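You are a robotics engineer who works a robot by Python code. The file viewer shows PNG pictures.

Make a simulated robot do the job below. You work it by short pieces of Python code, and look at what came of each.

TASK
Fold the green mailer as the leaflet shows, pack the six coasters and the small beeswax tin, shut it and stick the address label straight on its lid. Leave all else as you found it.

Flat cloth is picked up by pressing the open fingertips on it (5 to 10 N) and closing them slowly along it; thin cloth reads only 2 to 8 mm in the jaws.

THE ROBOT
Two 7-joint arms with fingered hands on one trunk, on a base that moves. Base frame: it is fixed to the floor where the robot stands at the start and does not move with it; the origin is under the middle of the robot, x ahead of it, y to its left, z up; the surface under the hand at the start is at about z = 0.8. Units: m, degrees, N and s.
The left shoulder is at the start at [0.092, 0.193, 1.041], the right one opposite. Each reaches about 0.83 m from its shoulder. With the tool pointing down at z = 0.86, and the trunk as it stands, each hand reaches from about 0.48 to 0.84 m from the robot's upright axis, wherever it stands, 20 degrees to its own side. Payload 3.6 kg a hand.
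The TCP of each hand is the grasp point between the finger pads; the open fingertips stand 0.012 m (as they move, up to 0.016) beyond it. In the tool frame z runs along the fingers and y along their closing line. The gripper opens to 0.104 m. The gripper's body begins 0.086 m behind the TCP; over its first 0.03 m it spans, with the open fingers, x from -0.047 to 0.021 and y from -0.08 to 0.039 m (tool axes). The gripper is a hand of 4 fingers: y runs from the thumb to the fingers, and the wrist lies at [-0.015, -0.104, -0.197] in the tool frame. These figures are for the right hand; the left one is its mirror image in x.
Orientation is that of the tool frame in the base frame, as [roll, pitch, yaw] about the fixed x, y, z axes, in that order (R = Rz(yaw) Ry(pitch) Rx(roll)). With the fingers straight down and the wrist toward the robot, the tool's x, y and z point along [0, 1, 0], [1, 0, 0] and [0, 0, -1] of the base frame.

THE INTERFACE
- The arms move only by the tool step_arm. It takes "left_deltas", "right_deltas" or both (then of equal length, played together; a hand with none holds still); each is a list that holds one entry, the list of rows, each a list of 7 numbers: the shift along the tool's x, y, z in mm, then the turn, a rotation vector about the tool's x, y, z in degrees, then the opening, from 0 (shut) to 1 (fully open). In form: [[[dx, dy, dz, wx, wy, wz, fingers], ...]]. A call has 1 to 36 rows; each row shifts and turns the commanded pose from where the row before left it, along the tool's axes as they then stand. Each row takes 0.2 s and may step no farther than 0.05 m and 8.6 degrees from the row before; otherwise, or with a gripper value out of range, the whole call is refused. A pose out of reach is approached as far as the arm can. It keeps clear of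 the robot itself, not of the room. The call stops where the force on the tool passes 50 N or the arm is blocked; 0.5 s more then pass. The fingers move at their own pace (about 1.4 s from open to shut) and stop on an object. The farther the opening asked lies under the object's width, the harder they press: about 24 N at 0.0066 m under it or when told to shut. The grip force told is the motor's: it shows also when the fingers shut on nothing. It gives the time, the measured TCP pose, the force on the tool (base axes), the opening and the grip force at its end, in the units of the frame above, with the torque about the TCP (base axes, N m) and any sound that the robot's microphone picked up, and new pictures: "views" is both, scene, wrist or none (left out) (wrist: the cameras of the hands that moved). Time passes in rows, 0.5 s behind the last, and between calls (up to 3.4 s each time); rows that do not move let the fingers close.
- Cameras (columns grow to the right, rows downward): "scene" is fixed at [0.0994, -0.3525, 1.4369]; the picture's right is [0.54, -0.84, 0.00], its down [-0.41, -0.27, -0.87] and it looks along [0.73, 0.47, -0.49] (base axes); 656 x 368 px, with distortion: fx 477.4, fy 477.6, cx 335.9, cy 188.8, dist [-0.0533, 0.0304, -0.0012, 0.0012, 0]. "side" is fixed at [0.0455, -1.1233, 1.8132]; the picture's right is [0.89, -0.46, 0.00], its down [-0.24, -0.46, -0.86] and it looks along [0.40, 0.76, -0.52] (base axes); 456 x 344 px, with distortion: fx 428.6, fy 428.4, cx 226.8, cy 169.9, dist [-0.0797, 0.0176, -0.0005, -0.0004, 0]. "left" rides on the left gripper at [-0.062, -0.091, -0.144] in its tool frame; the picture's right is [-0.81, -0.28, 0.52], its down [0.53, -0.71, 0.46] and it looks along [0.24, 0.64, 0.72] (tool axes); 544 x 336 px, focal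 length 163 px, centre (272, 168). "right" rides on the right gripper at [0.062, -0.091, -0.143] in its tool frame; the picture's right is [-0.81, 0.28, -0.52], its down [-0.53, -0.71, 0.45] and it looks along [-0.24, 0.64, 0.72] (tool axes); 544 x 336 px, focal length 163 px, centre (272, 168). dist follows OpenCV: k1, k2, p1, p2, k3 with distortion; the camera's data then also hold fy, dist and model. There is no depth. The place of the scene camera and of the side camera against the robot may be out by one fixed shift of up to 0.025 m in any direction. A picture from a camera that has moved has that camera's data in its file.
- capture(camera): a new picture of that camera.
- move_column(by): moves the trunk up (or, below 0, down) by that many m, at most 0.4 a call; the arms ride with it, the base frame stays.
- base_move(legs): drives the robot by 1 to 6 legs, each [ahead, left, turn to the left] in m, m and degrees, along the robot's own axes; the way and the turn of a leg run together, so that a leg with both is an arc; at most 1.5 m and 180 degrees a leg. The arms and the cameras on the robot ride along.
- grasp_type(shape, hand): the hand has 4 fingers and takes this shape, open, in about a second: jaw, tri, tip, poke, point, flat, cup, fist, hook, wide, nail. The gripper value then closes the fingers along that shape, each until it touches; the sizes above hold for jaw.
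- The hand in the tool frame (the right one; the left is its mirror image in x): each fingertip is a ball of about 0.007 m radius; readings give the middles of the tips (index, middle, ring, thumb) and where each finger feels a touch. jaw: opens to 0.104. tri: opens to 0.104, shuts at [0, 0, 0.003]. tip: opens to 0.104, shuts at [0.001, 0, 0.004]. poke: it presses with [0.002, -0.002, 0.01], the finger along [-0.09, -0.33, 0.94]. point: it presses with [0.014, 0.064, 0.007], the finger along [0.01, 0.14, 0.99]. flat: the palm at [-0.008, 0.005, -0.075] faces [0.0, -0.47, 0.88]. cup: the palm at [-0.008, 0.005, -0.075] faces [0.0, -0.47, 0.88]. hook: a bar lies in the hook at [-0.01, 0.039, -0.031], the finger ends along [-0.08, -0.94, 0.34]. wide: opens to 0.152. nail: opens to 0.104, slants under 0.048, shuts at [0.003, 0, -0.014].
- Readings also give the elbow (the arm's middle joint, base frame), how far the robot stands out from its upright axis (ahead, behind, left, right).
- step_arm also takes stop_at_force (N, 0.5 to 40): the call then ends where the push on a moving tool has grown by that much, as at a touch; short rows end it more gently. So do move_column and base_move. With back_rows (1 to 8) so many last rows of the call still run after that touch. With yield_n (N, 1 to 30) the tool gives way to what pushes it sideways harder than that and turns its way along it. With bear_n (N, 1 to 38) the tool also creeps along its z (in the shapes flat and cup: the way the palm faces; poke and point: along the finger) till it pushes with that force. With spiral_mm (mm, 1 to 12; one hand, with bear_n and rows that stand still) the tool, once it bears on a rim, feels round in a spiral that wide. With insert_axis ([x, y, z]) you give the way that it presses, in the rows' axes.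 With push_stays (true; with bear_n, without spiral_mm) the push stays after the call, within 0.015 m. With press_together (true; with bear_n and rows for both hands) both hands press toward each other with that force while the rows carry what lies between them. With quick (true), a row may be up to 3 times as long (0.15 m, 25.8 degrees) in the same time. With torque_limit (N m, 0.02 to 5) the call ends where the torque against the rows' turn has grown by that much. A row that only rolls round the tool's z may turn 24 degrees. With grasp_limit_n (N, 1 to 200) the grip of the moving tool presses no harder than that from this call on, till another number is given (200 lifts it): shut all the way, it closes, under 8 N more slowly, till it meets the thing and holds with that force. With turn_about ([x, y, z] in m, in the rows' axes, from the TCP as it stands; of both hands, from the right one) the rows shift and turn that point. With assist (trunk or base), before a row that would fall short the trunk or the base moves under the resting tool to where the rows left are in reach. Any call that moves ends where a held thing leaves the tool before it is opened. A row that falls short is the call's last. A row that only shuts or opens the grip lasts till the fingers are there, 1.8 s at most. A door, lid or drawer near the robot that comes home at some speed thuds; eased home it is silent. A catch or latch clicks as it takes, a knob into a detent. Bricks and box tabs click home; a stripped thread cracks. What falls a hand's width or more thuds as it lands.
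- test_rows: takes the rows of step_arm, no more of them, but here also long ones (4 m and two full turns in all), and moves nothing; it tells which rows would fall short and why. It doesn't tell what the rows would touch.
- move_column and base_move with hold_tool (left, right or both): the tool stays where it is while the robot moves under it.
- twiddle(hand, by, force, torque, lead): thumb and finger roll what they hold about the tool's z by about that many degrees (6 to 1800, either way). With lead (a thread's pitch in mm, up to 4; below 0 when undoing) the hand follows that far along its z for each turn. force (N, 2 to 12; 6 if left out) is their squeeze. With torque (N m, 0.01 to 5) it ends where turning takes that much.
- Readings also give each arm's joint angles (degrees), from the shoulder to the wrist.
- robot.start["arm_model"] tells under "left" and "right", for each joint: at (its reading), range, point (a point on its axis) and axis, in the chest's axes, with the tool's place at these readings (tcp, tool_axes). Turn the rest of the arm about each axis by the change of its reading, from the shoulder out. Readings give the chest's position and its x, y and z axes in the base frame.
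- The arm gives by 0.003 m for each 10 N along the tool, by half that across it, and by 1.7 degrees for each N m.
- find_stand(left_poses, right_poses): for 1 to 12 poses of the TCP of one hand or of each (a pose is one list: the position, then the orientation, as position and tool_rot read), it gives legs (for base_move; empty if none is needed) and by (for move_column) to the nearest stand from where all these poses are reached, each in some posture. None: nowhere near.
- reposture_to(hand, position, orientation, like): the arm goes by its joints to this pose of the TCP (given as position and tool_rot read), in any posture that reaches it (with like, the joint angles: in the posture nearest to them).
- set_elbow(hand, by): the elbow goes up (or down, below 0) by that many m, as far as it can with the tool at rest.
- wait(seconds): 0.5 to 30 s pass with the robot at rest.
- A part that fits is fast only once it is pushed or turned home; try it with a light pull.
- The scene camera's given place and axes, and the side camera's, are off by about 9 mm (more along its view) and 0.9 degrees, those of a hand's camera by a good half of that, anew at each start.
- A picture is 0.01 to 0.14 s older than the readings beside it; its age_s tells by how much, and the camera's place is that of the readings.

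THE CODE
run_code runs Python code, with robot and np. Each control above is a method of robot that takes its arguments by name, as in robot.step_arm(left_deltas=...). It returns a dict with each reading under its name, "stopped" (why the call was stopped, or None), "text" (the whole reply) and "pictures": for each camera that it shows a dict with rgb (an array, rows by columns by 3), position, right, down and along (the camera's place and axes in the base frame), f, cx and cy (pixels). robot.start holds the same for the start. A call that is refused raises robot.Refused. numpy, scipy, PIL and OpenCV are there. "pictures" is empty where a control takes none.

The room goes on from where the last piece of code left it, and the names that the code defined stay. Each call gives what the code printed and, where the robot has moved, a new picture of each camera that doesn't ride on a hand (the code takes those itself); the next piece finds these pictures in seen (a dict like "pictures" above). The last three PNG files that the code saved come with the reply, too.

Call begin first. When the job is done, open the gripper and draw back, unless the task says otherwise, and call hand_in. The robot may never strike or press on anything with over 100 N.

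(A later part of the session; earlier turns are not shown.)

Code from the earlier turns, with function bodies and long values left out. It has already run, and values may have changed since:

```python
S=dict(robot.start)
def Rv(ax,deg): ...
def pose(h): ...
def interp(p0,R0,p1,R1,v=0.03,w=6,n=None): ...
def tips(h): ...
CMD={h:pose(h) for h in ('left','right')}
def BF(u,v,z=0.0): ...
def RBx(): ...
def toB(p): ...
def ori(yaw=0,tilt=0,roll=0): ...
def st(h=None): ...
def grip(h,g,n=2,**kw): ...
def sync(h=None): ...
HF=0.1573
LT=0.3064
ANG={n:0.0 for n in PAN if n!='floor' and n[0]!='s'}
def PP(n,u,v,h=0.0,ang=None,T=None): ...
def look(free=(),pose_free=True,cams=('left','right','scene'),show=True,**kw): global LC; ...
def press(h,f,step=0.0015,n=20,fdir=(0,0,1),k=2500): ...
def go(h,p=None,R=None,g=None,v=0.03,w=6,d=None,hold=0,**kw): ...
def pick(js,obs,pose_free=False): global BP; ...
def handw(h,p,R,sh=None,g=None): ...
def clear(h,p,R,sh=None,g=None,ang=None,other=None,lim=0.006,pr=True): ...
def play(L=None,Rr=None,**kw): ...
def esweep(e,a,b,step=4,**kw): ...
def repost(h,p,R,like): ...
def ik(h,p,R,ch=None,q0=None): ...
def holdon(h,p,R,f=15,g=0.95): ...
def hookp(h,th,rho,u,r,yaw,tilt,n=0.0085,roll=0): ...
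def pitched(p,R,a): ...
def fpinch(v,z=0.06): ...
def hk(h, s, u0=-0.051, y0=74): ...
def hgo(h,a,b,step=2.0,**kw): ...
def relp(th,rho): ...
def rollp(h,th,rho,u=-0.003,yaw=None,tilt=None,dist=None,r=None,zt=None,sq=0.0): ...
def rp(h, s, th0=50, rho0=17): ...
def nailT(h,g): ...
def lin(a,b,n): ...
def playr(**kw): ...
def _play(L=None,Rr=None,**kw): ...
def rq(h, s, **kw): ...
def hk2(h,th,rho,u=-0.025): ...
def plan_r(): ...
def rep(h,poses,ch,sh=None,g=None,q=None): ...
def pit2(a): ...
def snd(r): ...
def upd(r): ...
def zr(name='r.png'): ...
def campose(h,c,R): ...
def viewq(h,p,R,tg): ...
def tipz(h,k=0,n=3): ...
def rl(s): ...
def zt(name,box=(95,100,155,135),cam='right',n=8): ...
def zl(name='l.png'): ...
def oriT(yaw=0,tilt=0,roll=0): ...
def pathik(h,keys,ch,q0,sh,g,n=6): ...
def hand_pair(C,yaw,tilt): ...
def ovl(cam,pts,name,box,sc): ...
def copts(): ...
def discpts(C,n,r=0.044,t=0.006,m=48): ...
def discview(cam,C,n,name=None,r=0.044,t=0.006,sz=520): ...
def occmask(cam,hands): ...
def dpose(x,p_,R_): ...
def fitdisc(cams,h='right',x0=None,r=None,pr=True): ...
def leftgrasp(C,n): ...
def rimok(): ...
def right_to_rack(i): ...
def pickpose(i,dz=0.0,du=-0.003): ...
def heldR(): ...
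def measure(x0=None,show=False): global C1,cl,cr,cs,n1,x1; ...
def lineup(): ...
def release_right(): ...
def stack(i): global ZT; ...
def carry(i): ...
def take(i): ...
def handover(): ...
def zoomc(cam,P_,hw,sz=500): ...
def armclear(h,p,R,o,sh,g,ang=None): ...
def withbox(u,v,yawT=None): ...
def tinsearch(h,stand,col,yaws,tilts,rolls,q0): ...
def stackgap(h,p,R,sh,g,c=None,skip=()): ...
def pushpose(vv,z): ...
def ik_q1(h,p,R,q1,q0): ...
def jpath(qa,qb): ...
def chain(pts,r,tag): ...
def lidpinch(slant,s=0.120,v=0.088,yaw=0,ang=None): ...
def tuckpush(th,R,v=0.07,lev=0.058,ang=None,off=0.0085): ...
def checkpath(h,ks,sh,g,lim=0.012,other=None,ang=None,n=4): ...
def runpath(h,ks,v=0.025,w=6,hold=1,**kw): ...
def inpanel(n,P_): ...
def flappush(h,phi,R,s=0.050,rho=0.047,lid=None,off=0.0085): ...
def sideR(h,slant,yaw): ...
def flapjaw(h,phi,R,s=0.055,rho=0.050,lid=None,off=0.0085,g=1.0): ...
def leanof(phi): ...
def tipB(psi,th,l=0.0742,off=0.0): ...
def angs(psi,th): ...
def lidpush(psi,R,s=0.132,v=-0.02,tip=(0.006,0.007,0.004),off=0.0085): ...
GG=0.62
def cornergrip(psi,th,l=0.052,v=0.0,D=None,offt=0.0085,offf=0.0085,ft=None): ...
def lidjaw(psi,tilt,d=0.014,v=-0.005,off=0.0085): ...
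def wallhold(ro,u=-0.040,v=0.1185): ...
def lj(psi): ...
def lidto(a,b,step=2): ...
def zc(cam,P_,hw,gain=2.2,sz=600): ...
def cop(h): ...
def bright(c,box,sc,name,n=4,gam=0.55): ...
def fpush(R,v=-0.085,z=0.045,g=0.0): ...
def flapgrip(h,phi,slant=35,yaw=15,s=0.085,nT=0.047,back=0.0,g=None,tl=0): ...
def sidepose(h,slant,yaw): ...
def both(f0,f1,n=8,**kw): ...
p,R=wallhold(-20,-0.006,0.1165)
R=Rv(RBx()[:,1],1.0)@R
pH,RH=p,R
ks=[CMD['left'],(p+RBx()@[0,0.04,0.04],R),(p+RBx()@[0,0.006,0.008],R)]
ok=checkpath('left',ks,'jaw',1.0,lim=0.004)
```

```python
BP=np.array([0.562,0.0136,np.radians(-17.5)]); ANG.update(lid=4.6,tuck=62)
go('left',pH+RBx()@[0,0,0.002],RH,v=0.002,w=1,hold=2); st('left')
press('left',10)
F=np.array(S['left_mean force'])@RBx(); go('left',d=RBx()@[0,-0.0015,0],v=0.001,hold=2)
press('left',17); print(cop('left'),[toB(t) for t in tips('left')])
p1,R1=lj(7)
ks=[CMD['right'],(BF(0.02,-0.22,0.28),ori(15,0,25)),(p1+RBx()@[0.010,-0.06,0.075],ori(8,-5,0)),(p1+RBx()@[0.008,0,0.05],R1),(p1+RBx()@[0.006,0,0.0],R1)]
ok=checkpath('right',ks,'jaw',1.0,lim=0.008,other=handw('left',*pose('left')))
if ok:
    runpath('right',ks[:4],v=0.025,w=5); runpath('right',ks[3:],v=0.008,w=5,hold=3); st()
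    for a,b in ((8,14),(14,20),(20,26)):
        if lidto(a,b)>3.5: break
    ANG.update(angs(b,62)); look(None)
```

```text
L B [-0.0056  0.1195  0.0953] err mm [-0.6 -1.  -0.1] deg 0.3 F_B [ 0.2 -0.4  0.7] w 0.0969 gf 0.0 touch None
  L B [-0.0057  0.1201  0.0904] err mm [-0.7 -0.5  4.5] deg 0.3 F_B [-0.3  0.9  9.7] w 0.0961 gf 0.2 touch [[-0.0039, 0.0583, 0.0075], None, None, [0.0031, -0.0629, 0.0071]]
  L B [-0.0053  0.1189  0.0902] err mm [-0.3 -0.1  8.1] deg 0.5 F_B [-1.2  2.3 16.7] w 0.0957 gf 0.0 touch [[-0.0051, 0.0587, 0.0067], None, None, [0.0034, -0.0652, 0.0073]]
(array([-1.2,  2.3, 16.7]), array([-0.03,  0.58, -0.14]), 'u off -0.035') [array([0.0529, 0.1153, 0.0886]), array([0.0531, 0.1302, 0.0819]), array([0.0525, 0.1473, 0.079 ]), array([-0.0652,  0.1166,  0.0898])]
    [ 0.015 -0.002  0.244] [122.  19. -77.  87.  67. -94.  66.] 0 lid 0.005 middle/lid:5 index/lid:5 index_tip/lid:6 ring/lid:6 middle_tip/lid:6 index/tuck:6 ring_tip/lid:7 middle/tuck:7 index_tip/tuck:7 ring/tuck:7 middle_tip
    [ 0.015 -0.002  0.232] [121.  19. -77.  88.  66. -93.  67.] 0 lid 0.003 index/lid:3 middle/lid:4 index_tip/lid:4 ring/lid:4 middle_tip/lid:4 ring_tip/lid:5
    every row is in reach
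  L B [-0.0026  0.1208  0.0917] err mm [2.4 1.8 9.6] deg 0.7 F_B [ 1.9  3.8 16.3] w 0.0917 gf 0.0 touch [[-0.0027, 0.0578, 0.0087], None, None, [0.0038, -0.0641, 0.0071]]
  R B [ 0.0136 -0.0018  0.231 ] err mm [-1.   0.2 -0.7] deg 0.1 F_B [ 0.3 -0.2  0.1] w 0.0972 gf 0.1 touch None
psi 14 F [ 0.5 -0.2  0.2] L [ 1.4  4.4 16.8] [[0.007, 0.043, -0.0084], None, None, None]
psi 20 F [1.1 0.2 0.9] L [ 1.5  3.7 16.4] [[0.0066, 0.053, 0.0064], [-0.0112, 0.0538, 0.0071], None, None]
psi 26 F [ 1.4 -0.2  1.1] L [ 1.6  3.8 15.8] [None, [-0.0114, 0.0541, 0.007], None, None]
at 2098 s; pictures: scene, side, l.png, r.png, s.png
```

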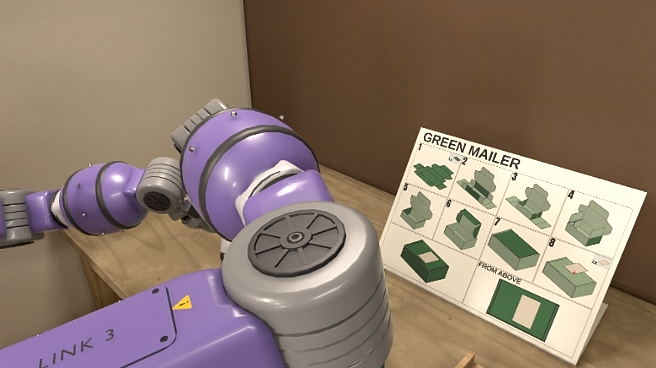

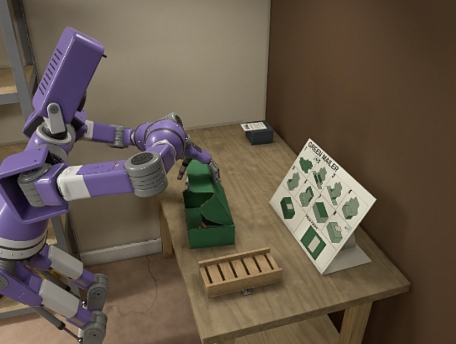

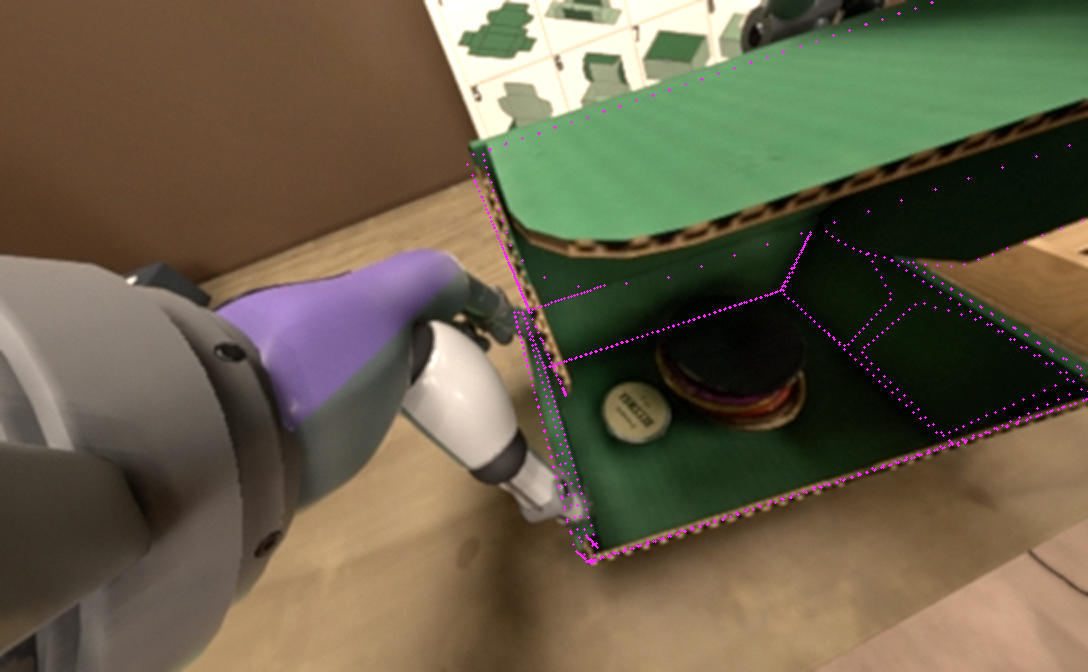

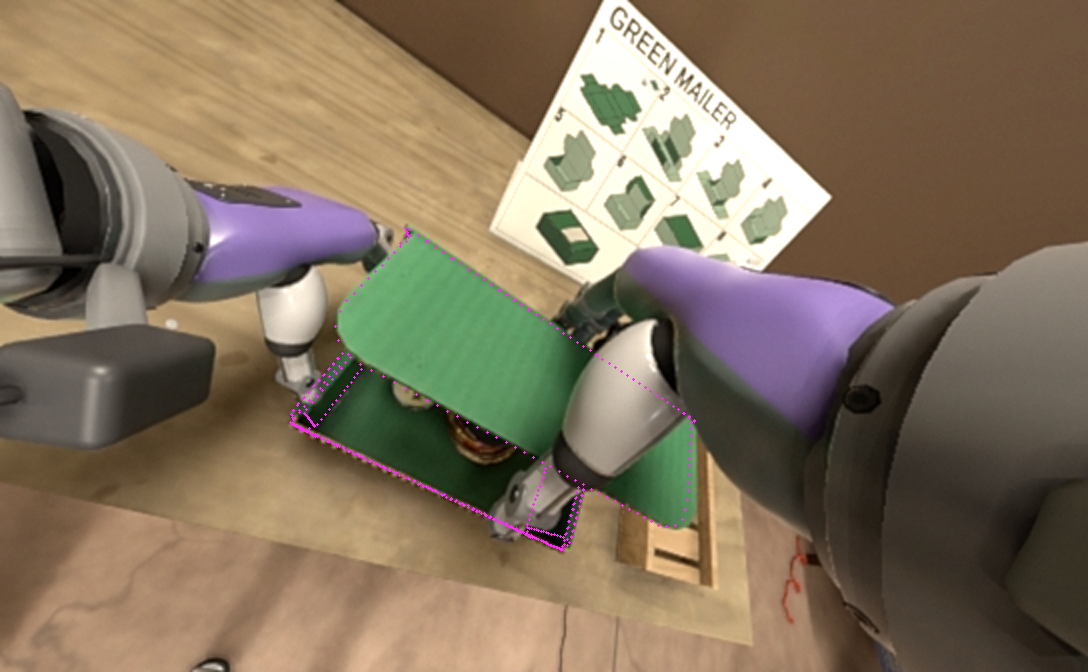

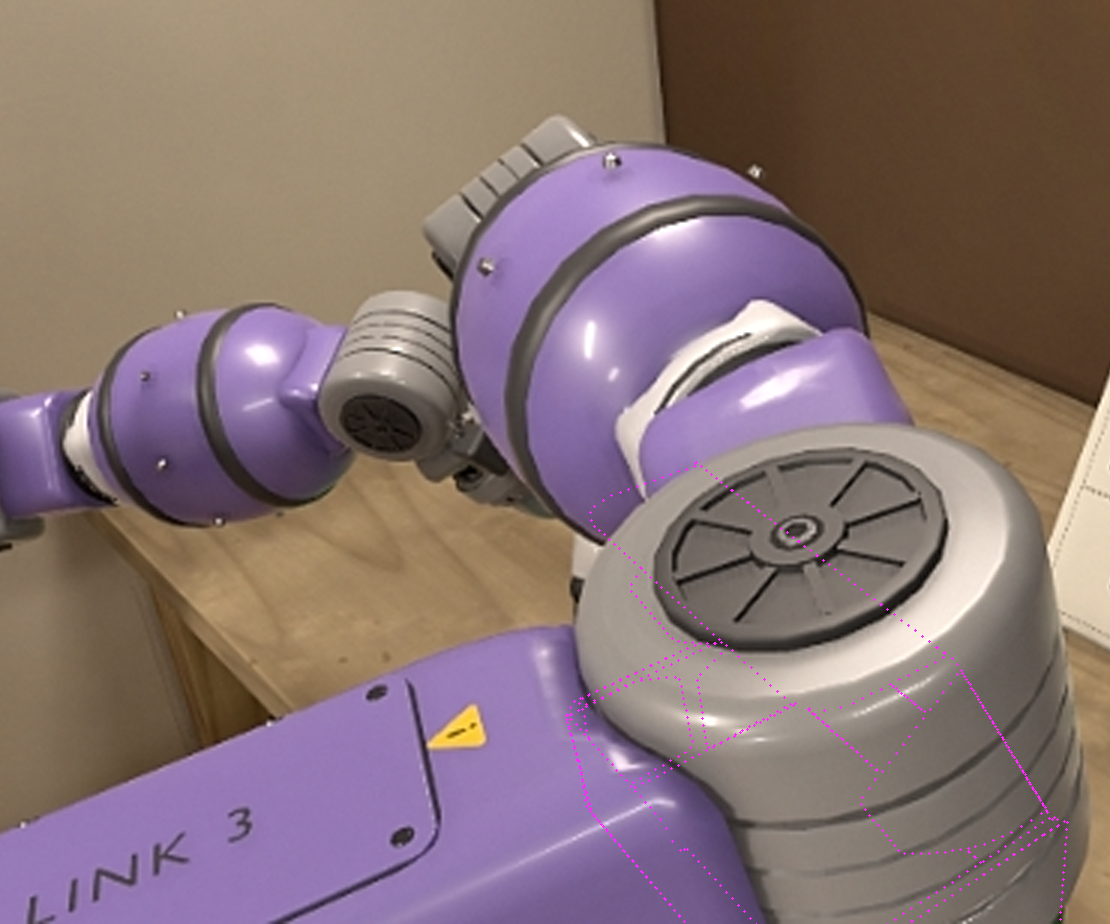

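```python
oth=handw('left',*pose('left'))
for psi in (34,42,50,58,66):
    p,R=lj(psi); print(psi,ik('right',p,R)[0].round(0),end=''); clear('right',p,R,'jaw',1.0,ang=angs(psi,62),other=oth,lim=0.03)
for a,b in ((26,32),(32,38),(38,44),(44,50)):
    if lidto(a,b)>3.8: break
ANG.update(angs(b,62)); ANG.update(dl=94,dr=95); look(None)
```

```text
34 [120.  24. -83. 109.  61. -94.  84.]    middle/lid:-1 index/lid:-1 index_tip/lid:0 middle_tip/lid:0 ring/lid:1 ring_tip/lid:2 ring/tuck:13 ring_tip/tuck:14 index/tuck:14 middle/tuck:15 index_tip/tuck:15 thumb/tuck:16 middle_tip/tuck:16 thumb_tip/tuck:18
42 [115.  25. -82. 115.  56. -97.  87.]    middle/lid:-1 index/lid:-1 index_tip/lid:0 middle_tip/lid:0 ring/lid:1 ring_tip/lid:2 ring/tuck:15 ring_tip/tuck:16 index/tuck:16 middle/tuck:17 index_tip/tuck:17 middle_tip/tuck:17 thumb/tuck:18 thumb_tip/tuck:19
50 [113.  25. -83. 119.  51. -98.  90.]    middle/lid:-1 index/lid:-1 index_tip/lid:0 middle_tip/lid:0 ring/lid:2 ring_tip/lid:3 ring/tuck:17 index/tuck:17 ring_tip/tuck:18 middle/tuck:18 index_tip/tuck:18 middle_tip/tuck:19 thumb/tuck:22 thumb_tip/tuck:23
58 [ 110.   25.  -85.  123.   45. -100.   93.]    middle/lid:-1 index/lid:-1 index_tip/lid:0 middle_tip/lid:0 ring/lid:2 ring_tip/lid:3 ring/tuck:17 index/tuck:17 ring_tip/tuck:18 middle/tuck:18 index_tip/tuck:18 middle_tip/tuck:19 thumb/tuck:29
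66 [110.  25. -90. 126.  40. -99.  98.]    middle/lid:-1 index/lid:-1 index_tip/lid:0 middle_tip/lid:0 ring/lid:2 ring_tip/lid:3 ring/tuck:17 index/tuck:17 ring_tip/tuck:18 middle/tuck:18 index_tip/tuck:18 middle_tip/tuck:19
psi 32 F [ 1.  -0.1  1.2] L [ 0.7  3.8 16. ] [[0.0057, 0.0462, 0.0078], None, None, None]
psi 38 F [1.2 0.3 1. ] L [ 0.3  4.  15.8] [[0.0057, 0.0472, 0.0087], None, None, None]
psi 44 F [1.5 0.3 0.8] L [ 0.4  3.8 15.9] [[0.0055, 0.0452, 0.0103], None, None, None]
psi 50 F [0.8 0.4 0.7] L [ 1.4  3.5 16.6] [None, [-0.0112, 0.0558, 0.008], None, None]
at 2109 s; pictures: scene, side, l.png, r.png, s.png
```

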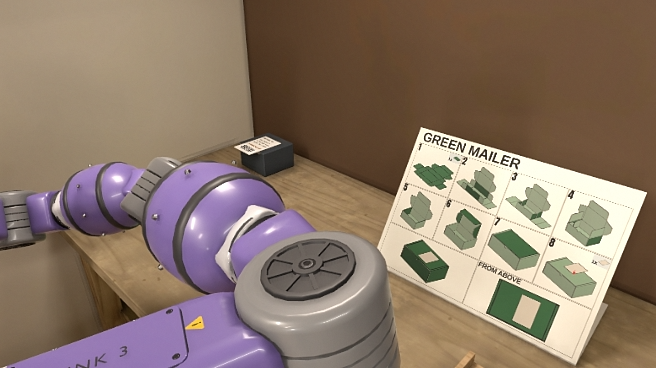

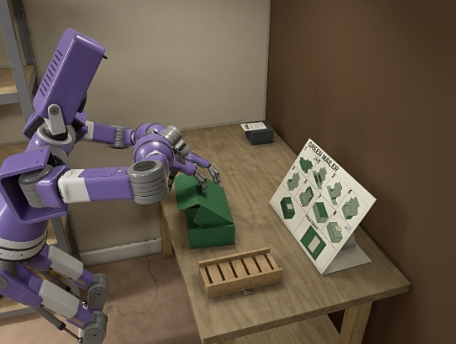

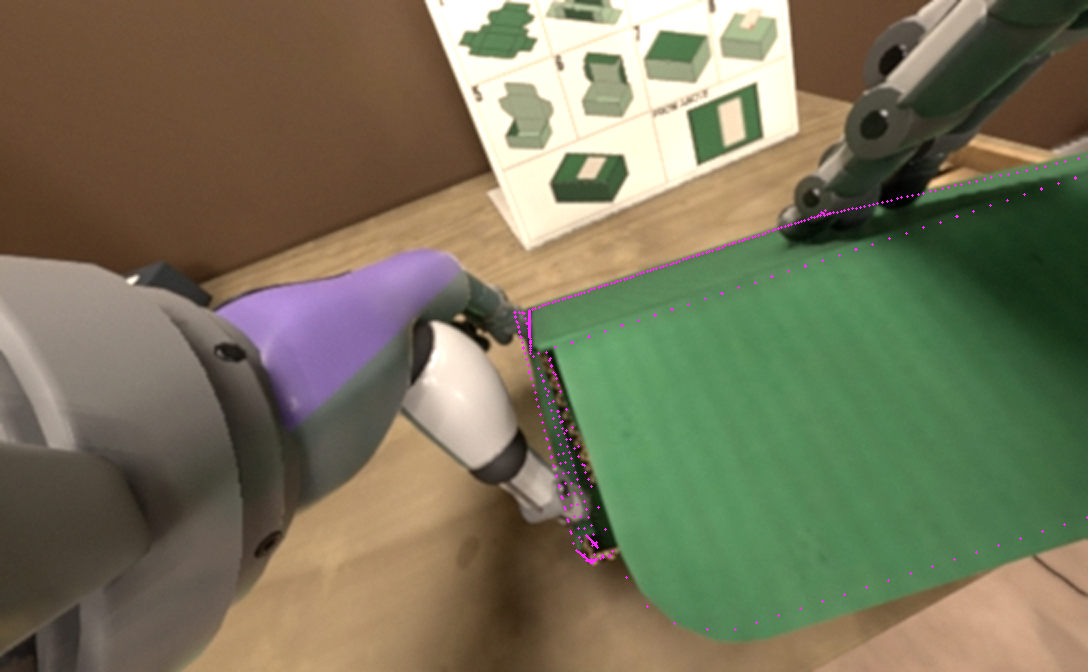

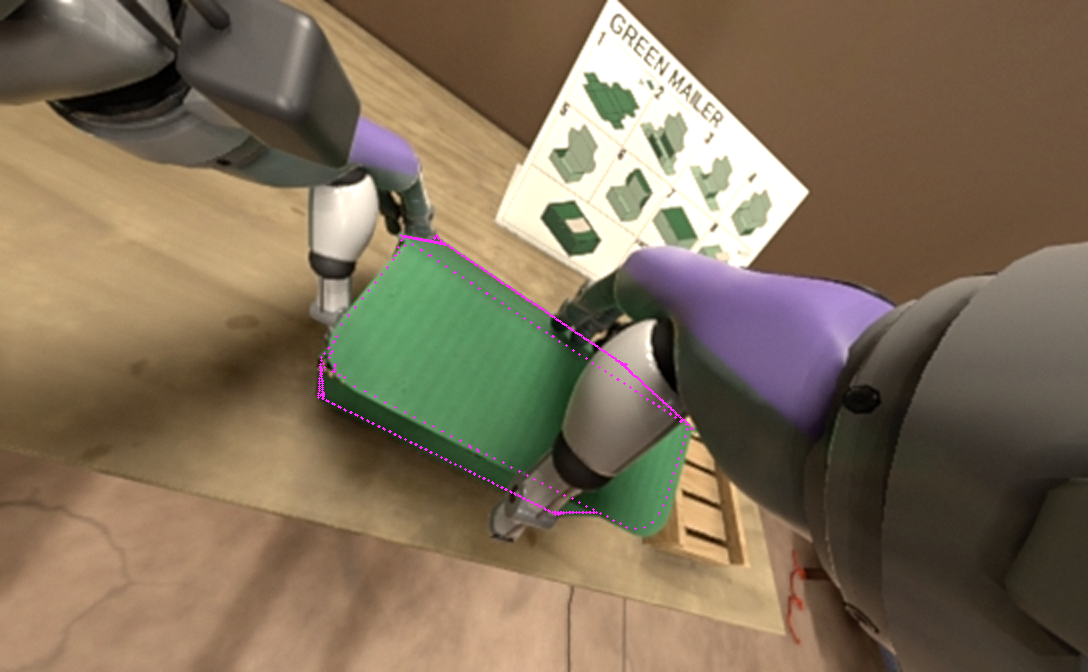

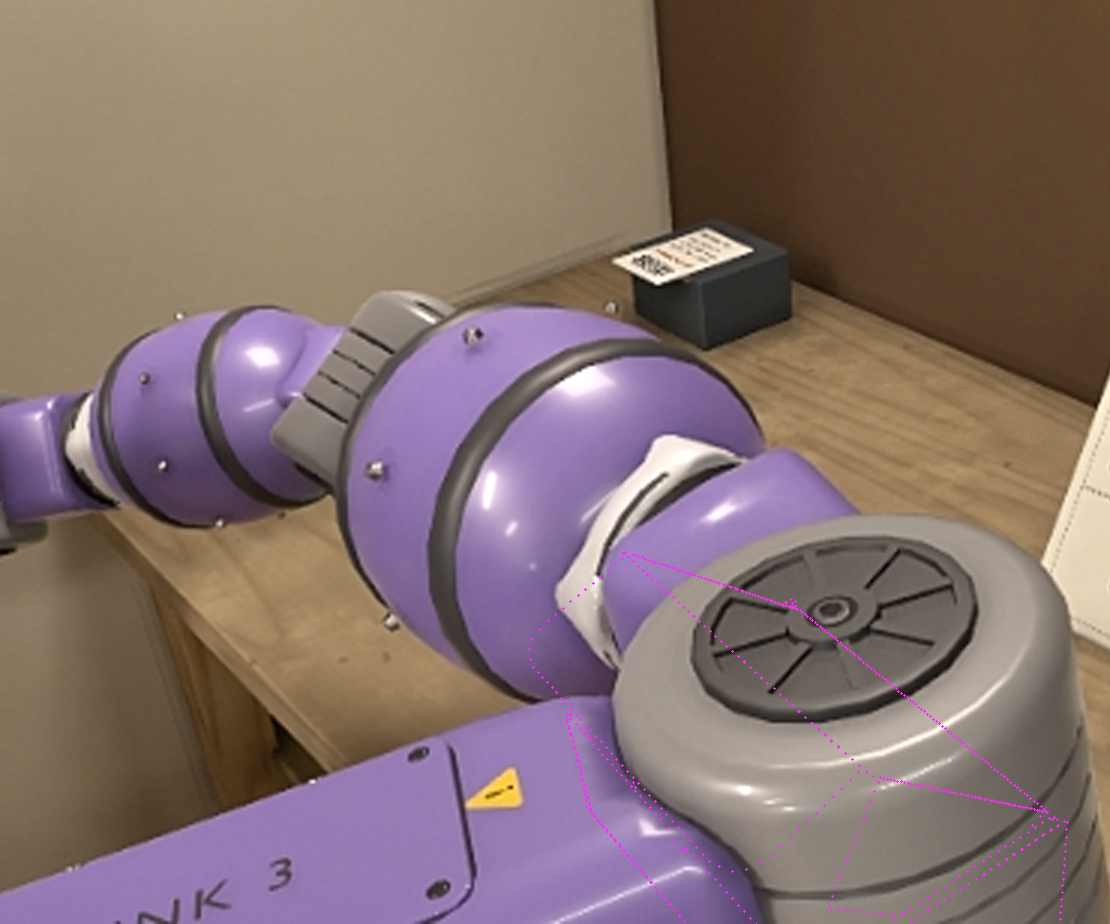

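```python
print('GG',GG)
for psi,th,l in ((50,62,.052),(52,80,.052),(54,103,.052),(58,104,.052),(62,103,.052),(66,102,.049),(72,101,.045)):
    p,R,d,tilt=cornergrip(psi,th,l); print(psi,th,'d %.3f tilt %.0f'%(d,tilt),toB(p),'tip',tipB(psi,th),ik('right',p,R)[0].round(0),end=''); clear('right',p,R,'jaw',GG,ang=angs(psi,th),other=oth,lim=0.008)
print(toB(PP('F',-HF,0.05,0.0015)),toB(PP('F',-HF,0.05,-0.0015)))
```

```text
GG 0.62
50 62 d 0.028 tilt 1 [-0.0523 -0.      0.1696] tip [-0.1088 -0.      0.1504] [114.  25. -84. 115.  49. -95.  88.]    thumb/tuck:-1 middle/lid:0 middle_tip/lid:0 index/lid:0 thumb_tip/tuck:0 index_tip/lid:1 ring/lid:2 ring_tip/lid:3
52 80 d 0.035 tilt 11 [-0.0496 -0.      0.1554] tip [-0.0985  0.      0.1245] [113.  25. -91. 121.  36. -95.  95.]    thumb/tuck:-1 middle/lid:0 middle_tip/lid:0 index/lid:0 thumb_tip/tuck:0 index_tip/lid:1 ring/lid:2 ring_tip/lid:3
54 103 d 0.053 tilt 17 [-0.0375 -0.      0.1386] tip [-0.0754 -0.      0.1017] [110.  25. -93. 121.  26. -95.  96.]    thumb/tuck:-1 middle/lid:0 middle_tip/lid:0 index/lid:0 thumb_tip/tuck:0 index_tip/lid:1 ring/lid:2 ring_tip/lid:3
58 104 d 0.054 tilt 20 [-0.0404  0.      0.1301] tip [-0.0752  0.      0.0908] [101.  25. -89. 122.  16. -98.  92.]    thumb/tuck:-1 middle/lid:0 middle_tip/lid:0 index/lid:0 thumb_tip/tuck:0 index_tip/lid:1 ring/lid:2 ring_tip/lid:3
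62 103 d 0.053 tilt 25 [-0.0443 -0.      0.1225] tip [-0.0767 -0.      0.0807] [ 99.  25. -91. 123.   8. -99.  93.]    thumb/tuck:-1 middle/lid:0 middle_tip/lid:0 index/lid:0 thumb_tip/tuck:0 index_tip/lid:1 ring/lid:2 ring_tip/lid:3
66 102 d 0.055 tilt 25 [-0.0459 -0.      0.1154] tip [-0.0775  0.      0.0704] [103.  25. -97. 123.   9. -99.  98.]    thumb/tuck:-1 middle/lid:0 middle_tip/lid:0 index/lid:0 thumb_tip/tuck:0 index_tip/lid:1 ring/lid:2 ring_tip/lid:3
72 101 d 0.057 tilt 27 [-0.0476 -0.      0.1045] tip [-0.0767 -0.      0.0548] [ 96.  25. -93. 123.   1. -99.  94.]    thumb/tuck:-1 middle/lid:0 middle_tip/lid:0 index/lid:0 thumb_tip/tuck:0 index_tip/lid:1 thumb/F:2 ring/lid:2 ring_tip/lid:3 thumb_tip/F:4
[-0.0811  0.05    0.0823] [-0.0841  0.05    0.0821]
at 2109 s; pictures: none, as the robot has not moved
```

```python
pA,RA=CMD['right']; pB,RB,_,_=cornergrip(50,60)
for (p,R),g in zip(interp(pA,RA,pB,RB,n=5),np.linspace(1,GG,6)[1:]):
    go('right',p,R,g=float(g),v=0.003,hold=1)
go('right',hold=3); st('right'); print(np.array(S['right_fingertips']))
def cg(keys,n=5):
    pa=[]
    for a,b in zip(keys[:-1],keys[1:]):
        for t in np.linspace(0,1,n+1)[1:]: pa.append(cornergrip(*(np.array(a)*(1-t)+np.array(b)*t))[:2])
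    play(Rr=pa+[pa[-1]]*3); F=np.array(S['right_mean force'])@RBx(); print(keys[-1],'F',F.round(1),'L',(np.array(S['left_mean force'])@RBx()).round(1),S.get('right_touch'),S['right_gripper_width'])
    ANG.update(lid=keys[-1][0]+90-ANG['K'],tuck=keys[-1][1])
cg([(50,60,.052),(51,72,.052)],6); cg([(51,72,.052),(52,85,.052)],6); look(None)
```

```text
TXT ['stopped in row 3 (right hand): the held thing left the tool; the commanded pose is now the measured one']
  STOPPED: stopped in row 3 (right hand): the held thing left the tool; the commanded pose is now the measured one
  R B [-0.0537  0.0006  0.171 ] err mm [-1.1  0.6  0.4] deg 0.1 F_B [1.  0.3 0.7] w 0.0542 gf 0.6 touch [None, [-0.0113, 0.0346, 0.0123], None, None]
[[ 0.0054  0.0371  0.0043]
 [-0.0105  0.0353  0.0044]
 [-0.0277  0.0311 -0.0006]
 [ 0.     -0.0332  0.0028]]
   TXT ['stopped in row 5 (right hand): the held thing left the tool; the commanded pose is now the measured one']
  STOPPED: stopped in row 5 (right hand): the held thing left the tool; the commanded pose is now the measured one
Traceback (most recent call last):
  File "code281", line 11, in <module>
    cg([(50,60,.052),(51,72,.052)],6); cg([(51,72,.052),(52,85,.052)],6); look(None)
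    ~~^^^^^^^^^^^^^^^^^^^^^^^^^^^^^^^
  File "code281", line 9, in cg
    play(Rr=pa+[pa[-1]]*3); F=np.array(S['right_mean force'])@RBx(); print(keys[-1],'F',F.round(1),'L',(np.array(S['left_mean force'])@RBx()).round(1),S.get('right_touch'),S['right_gripper_width'])
                                       ~^^^^^^^^^^^^^^^^^^^^
KeyError: 'right_mean force'
at 2124 s; pictures: scene, side
```

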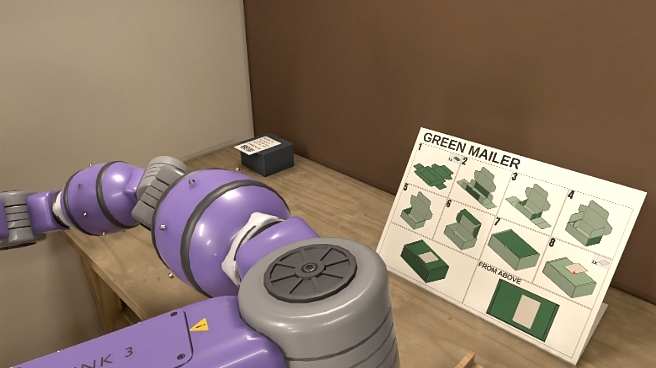

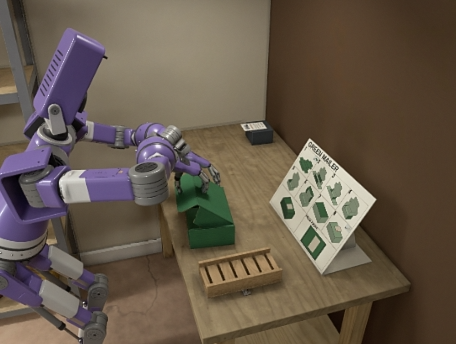

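```python
upd(robot.wait(seconds=0.5)); st(); print(np.array(S['right_fingertips'])); look(['lid','tuck'],False,rngs=(10,6,3))
```

```text
L B [-0.0031  0.1213  0.0923] err mm [-1.4  0.9  0.7] deg 0.3 F_B [-0.3  0.7  1. ] w 0.0939 gf 0.0 touch [None, None, None, [0.0037, -0.0611, 0.0085]]
  R B [-0.0516 -0.0011  0.1658] err mm [ 0.6 -0.6 -0.6] deg 0.3 F_B [-0.5  0.   1.2] w 0.0642 gf 0.1 touch [None, None, None, [-0.0007, -0.0374, 0.0095]]
[[ 0.0063  0.0395  0.0038]
 [-0.0112  0.0383  0.004 ]
 [-0.028   0.0383  0.0001]
 [-0.0001 -0.0402  0.0028]]
BP [0.562  0.0136] yaw -17.50 sd [31.6 31.6 31.6] {'lid': '49.6~0.1', 'tuck': '61.8~0.2'} n [110, 199] med 0.59
at 2127 s; pictures: scene, side, l.png, r.png, s.png
```

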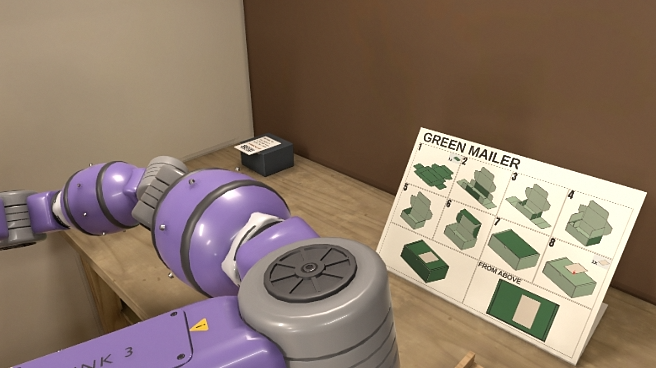

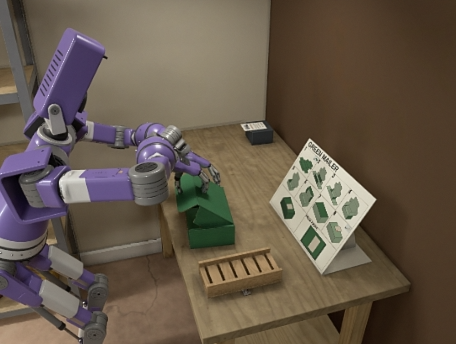

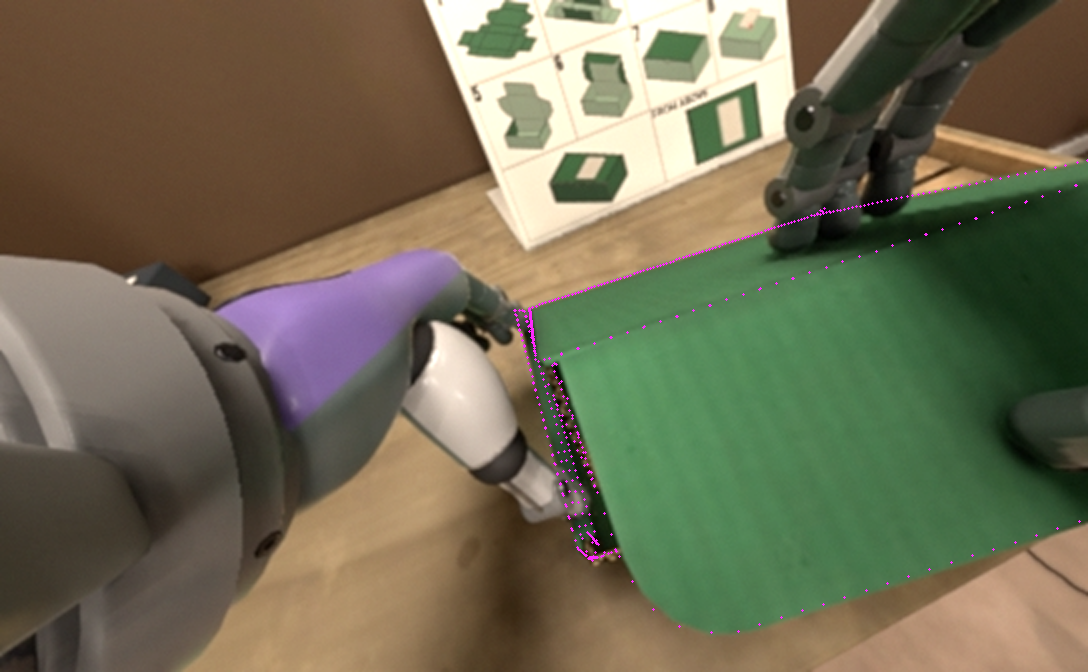

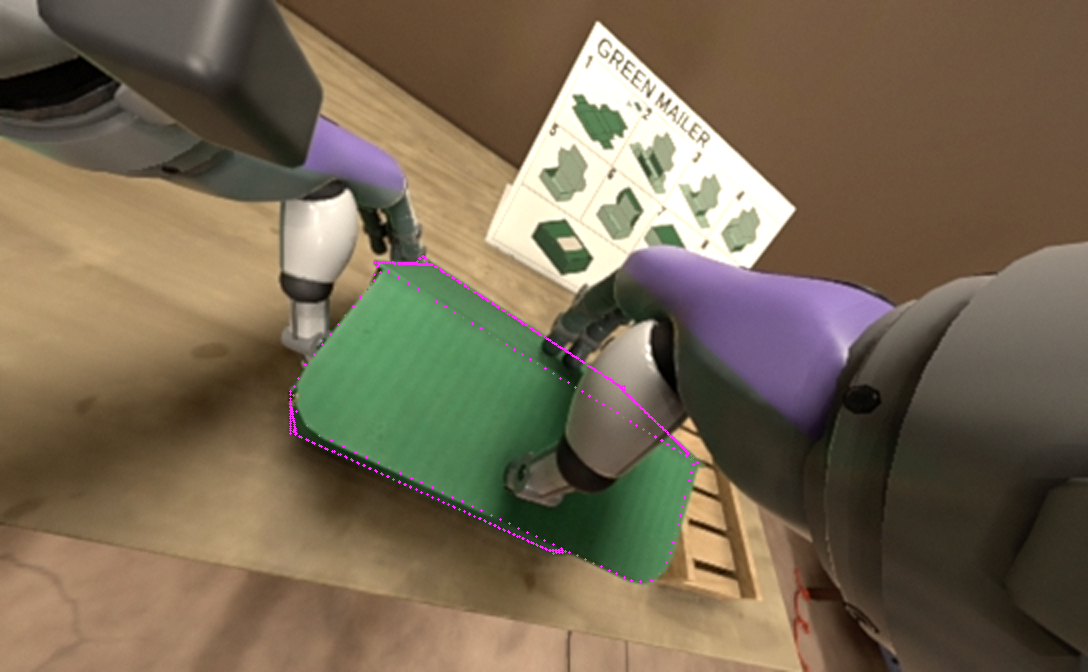

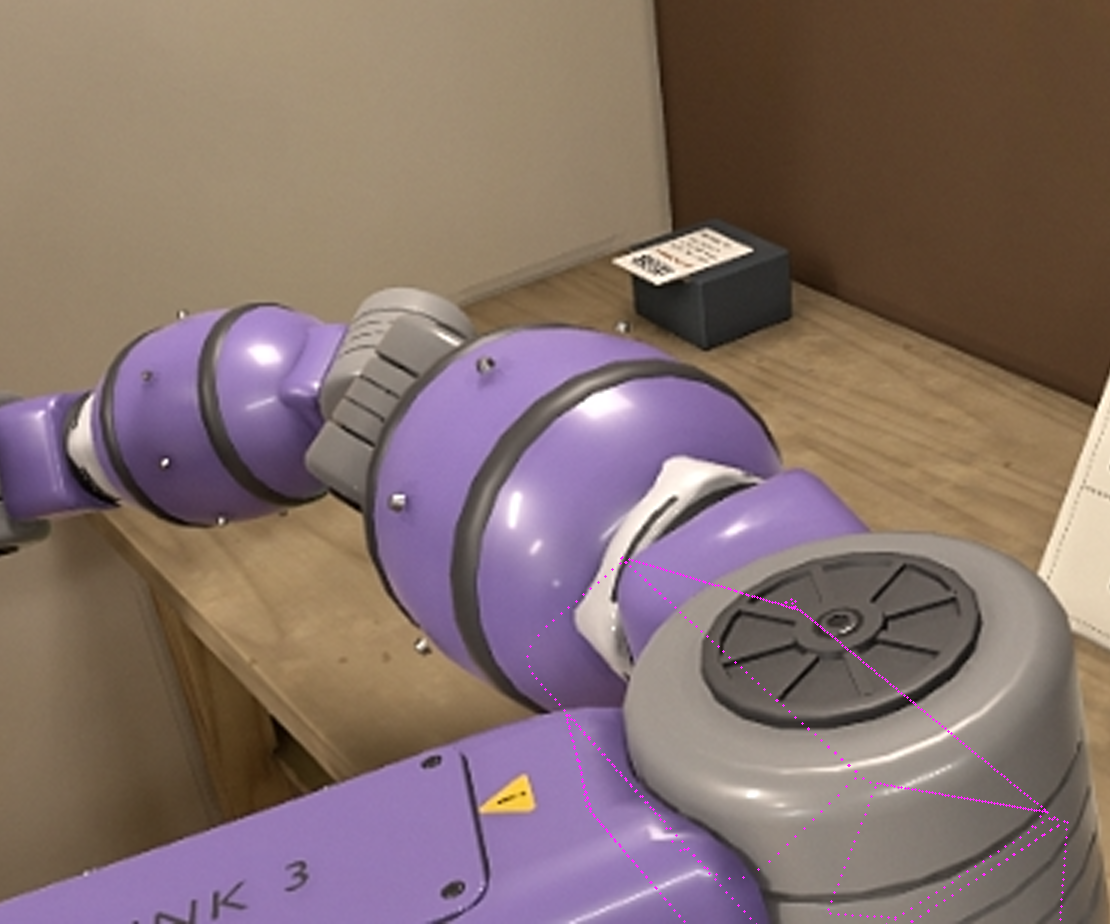

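```python
sync(); go('left',d=RBx()@[0,-0.001,0],v=0.001,hold=2); press('left',16)
def cg(a,b,n=5,**kw):
    for k in range(4):
        pa=[cornergrip(*(np.array(a)*(1-t)+np.array(b)*t),**kw)[:2] for t in np.linspace(0,1,n+1)[1:]]
        j=int(np.argmin([np.linalg.norm(q[0]-CMD['right'][0]) for q in pa])) if k else 0
        pa=interp(*CMD['right'],*pa[j],0.003,3)+pa[j+1:]
        r=play(Rr=pa+[pa[-1]]*3)
        if not r['stopped']: break
        press('left',16)
    F=np.array(S['right_mean force'])@RBx(); print(b,'F',F.round(1),'L',(np.array(S['left_mean force'])@RBx()).round(1),S.get('right_touch'),S['right_gripper_width'])
    ANG.update(lid=b[0]+90-ANG['K'],tuck=b[1])
cg((51,64,.052),(51,73,.051),5); cg((51,73,.051),(52,85,.050),6); look(['lid','tuck'],False,rngs=(10,6,3))
```

```text
L B [-0.0011  0.1187  0.0921] err mm [ 0.1 -1.2  9.9] deg 0.5 F_B [ 2.9  1.2 15.3] w 0.0938 gf 0.1 touch [[-0.0039, 0.0559, 0.0103], None, None, [0.003, -0.0628, 0.0073]]
(51, 73, 0.051) F [-1.  -0.6  1.2] L [ 0.9  1.8 16.1] [None, None, None, [-0.0002, -0.0379, 0.0092]] 0.0646
(52, 85, 0.05) F [-1.8 -0.1  1.8] L [ 0.   2.3 15.7] [None, None, None, [0.0, -0.0373, 0.0093]] 0.0663
BP [0.562  0.0136] yaw -17.50 sd [31.6 31.6 31.6] {'lid': '51.0~0.2', 'tuck': '81.4~0.2'} n [109, 227] med 0.61
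at 2142 s; pictures: scene, side, l.png, r.png, s.png
```

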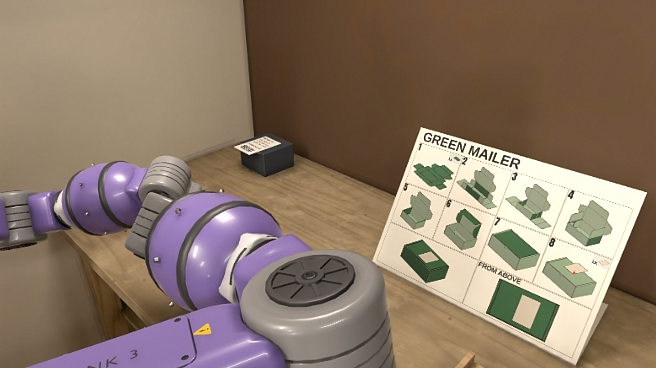

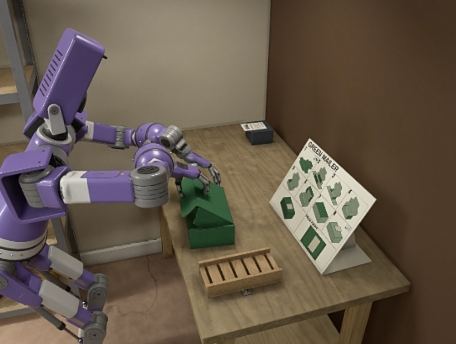

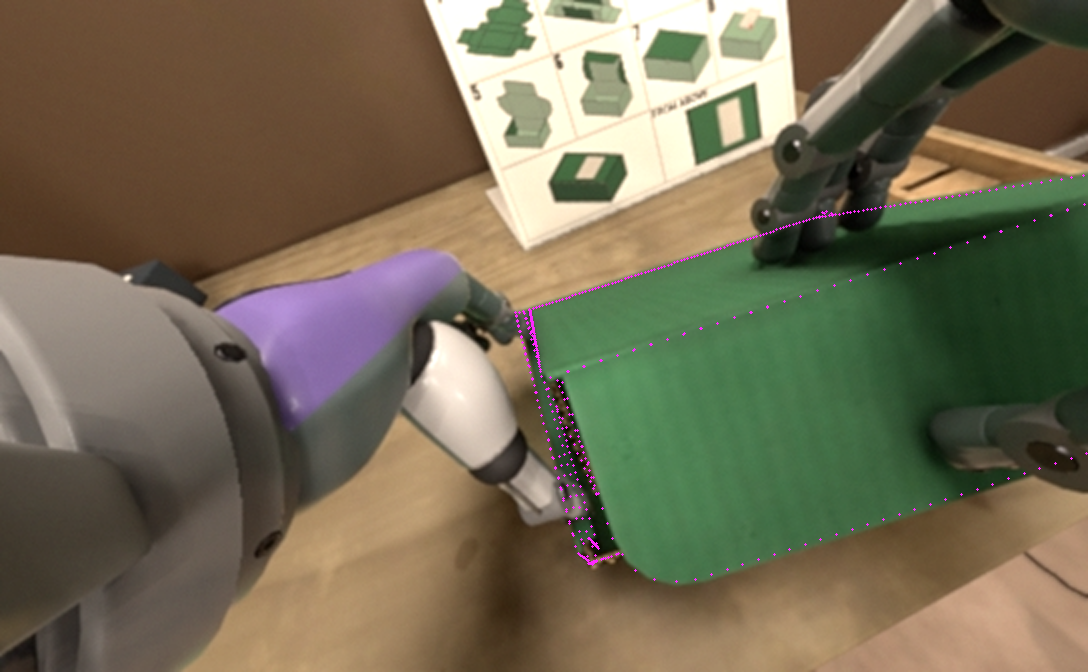

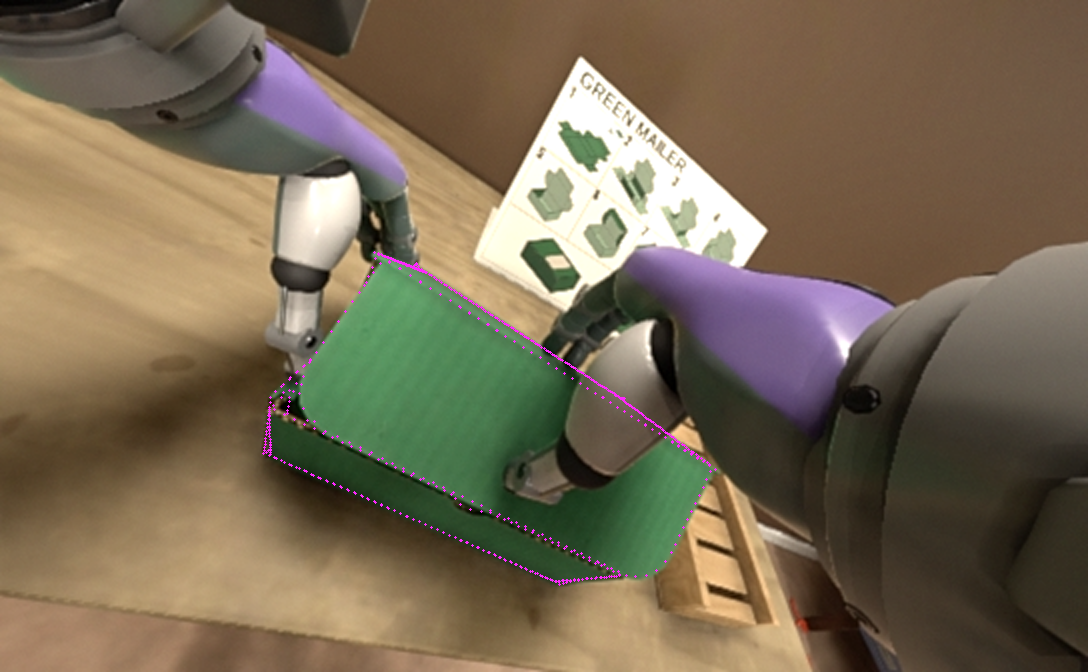

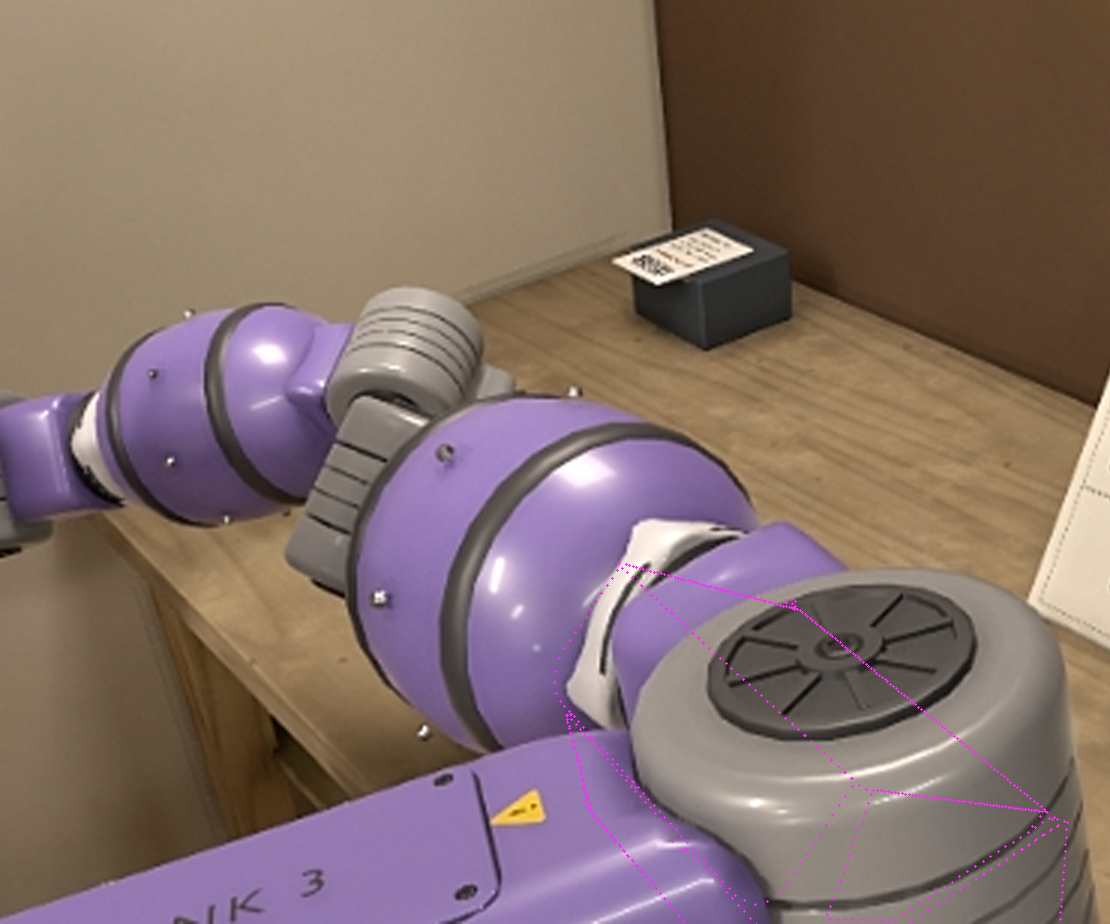

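```python
cg((52,85,.050),(53,97,.050),6); cg((53,97,.050),(55,106,.050),6); look(['lid','tuck'],False,rngs=(10,6,3)); print('tip',toB(PP('tuck',LT+0.0742,0,0)))
```

```text
(53, 97, 0.05) F [-2.8 -0.8  2. ] L [ 2.4  2.2 15.1] [None, None, None, [0.0004, -0.0358, 0.0078]] 0.0662
(55, 106, 0.05) F [-3.  -0.2  1.9] L [ 2.3  2.3 14.6] [None, None, None, [-0.0001, -0.0351, 0.0072]] 0.0656
BP [0.562  0.0136] yaw -17.50 sd [31.6 31.6 31.6] {'lid': '53.7~0.1', 'tuck': '99.3~0.6'} n [125, 247] med 1.06
tip [-0.0802 -0.      0.1003]
at 2149 s; pictures: scene, side, l.png, r.png, s.png
```

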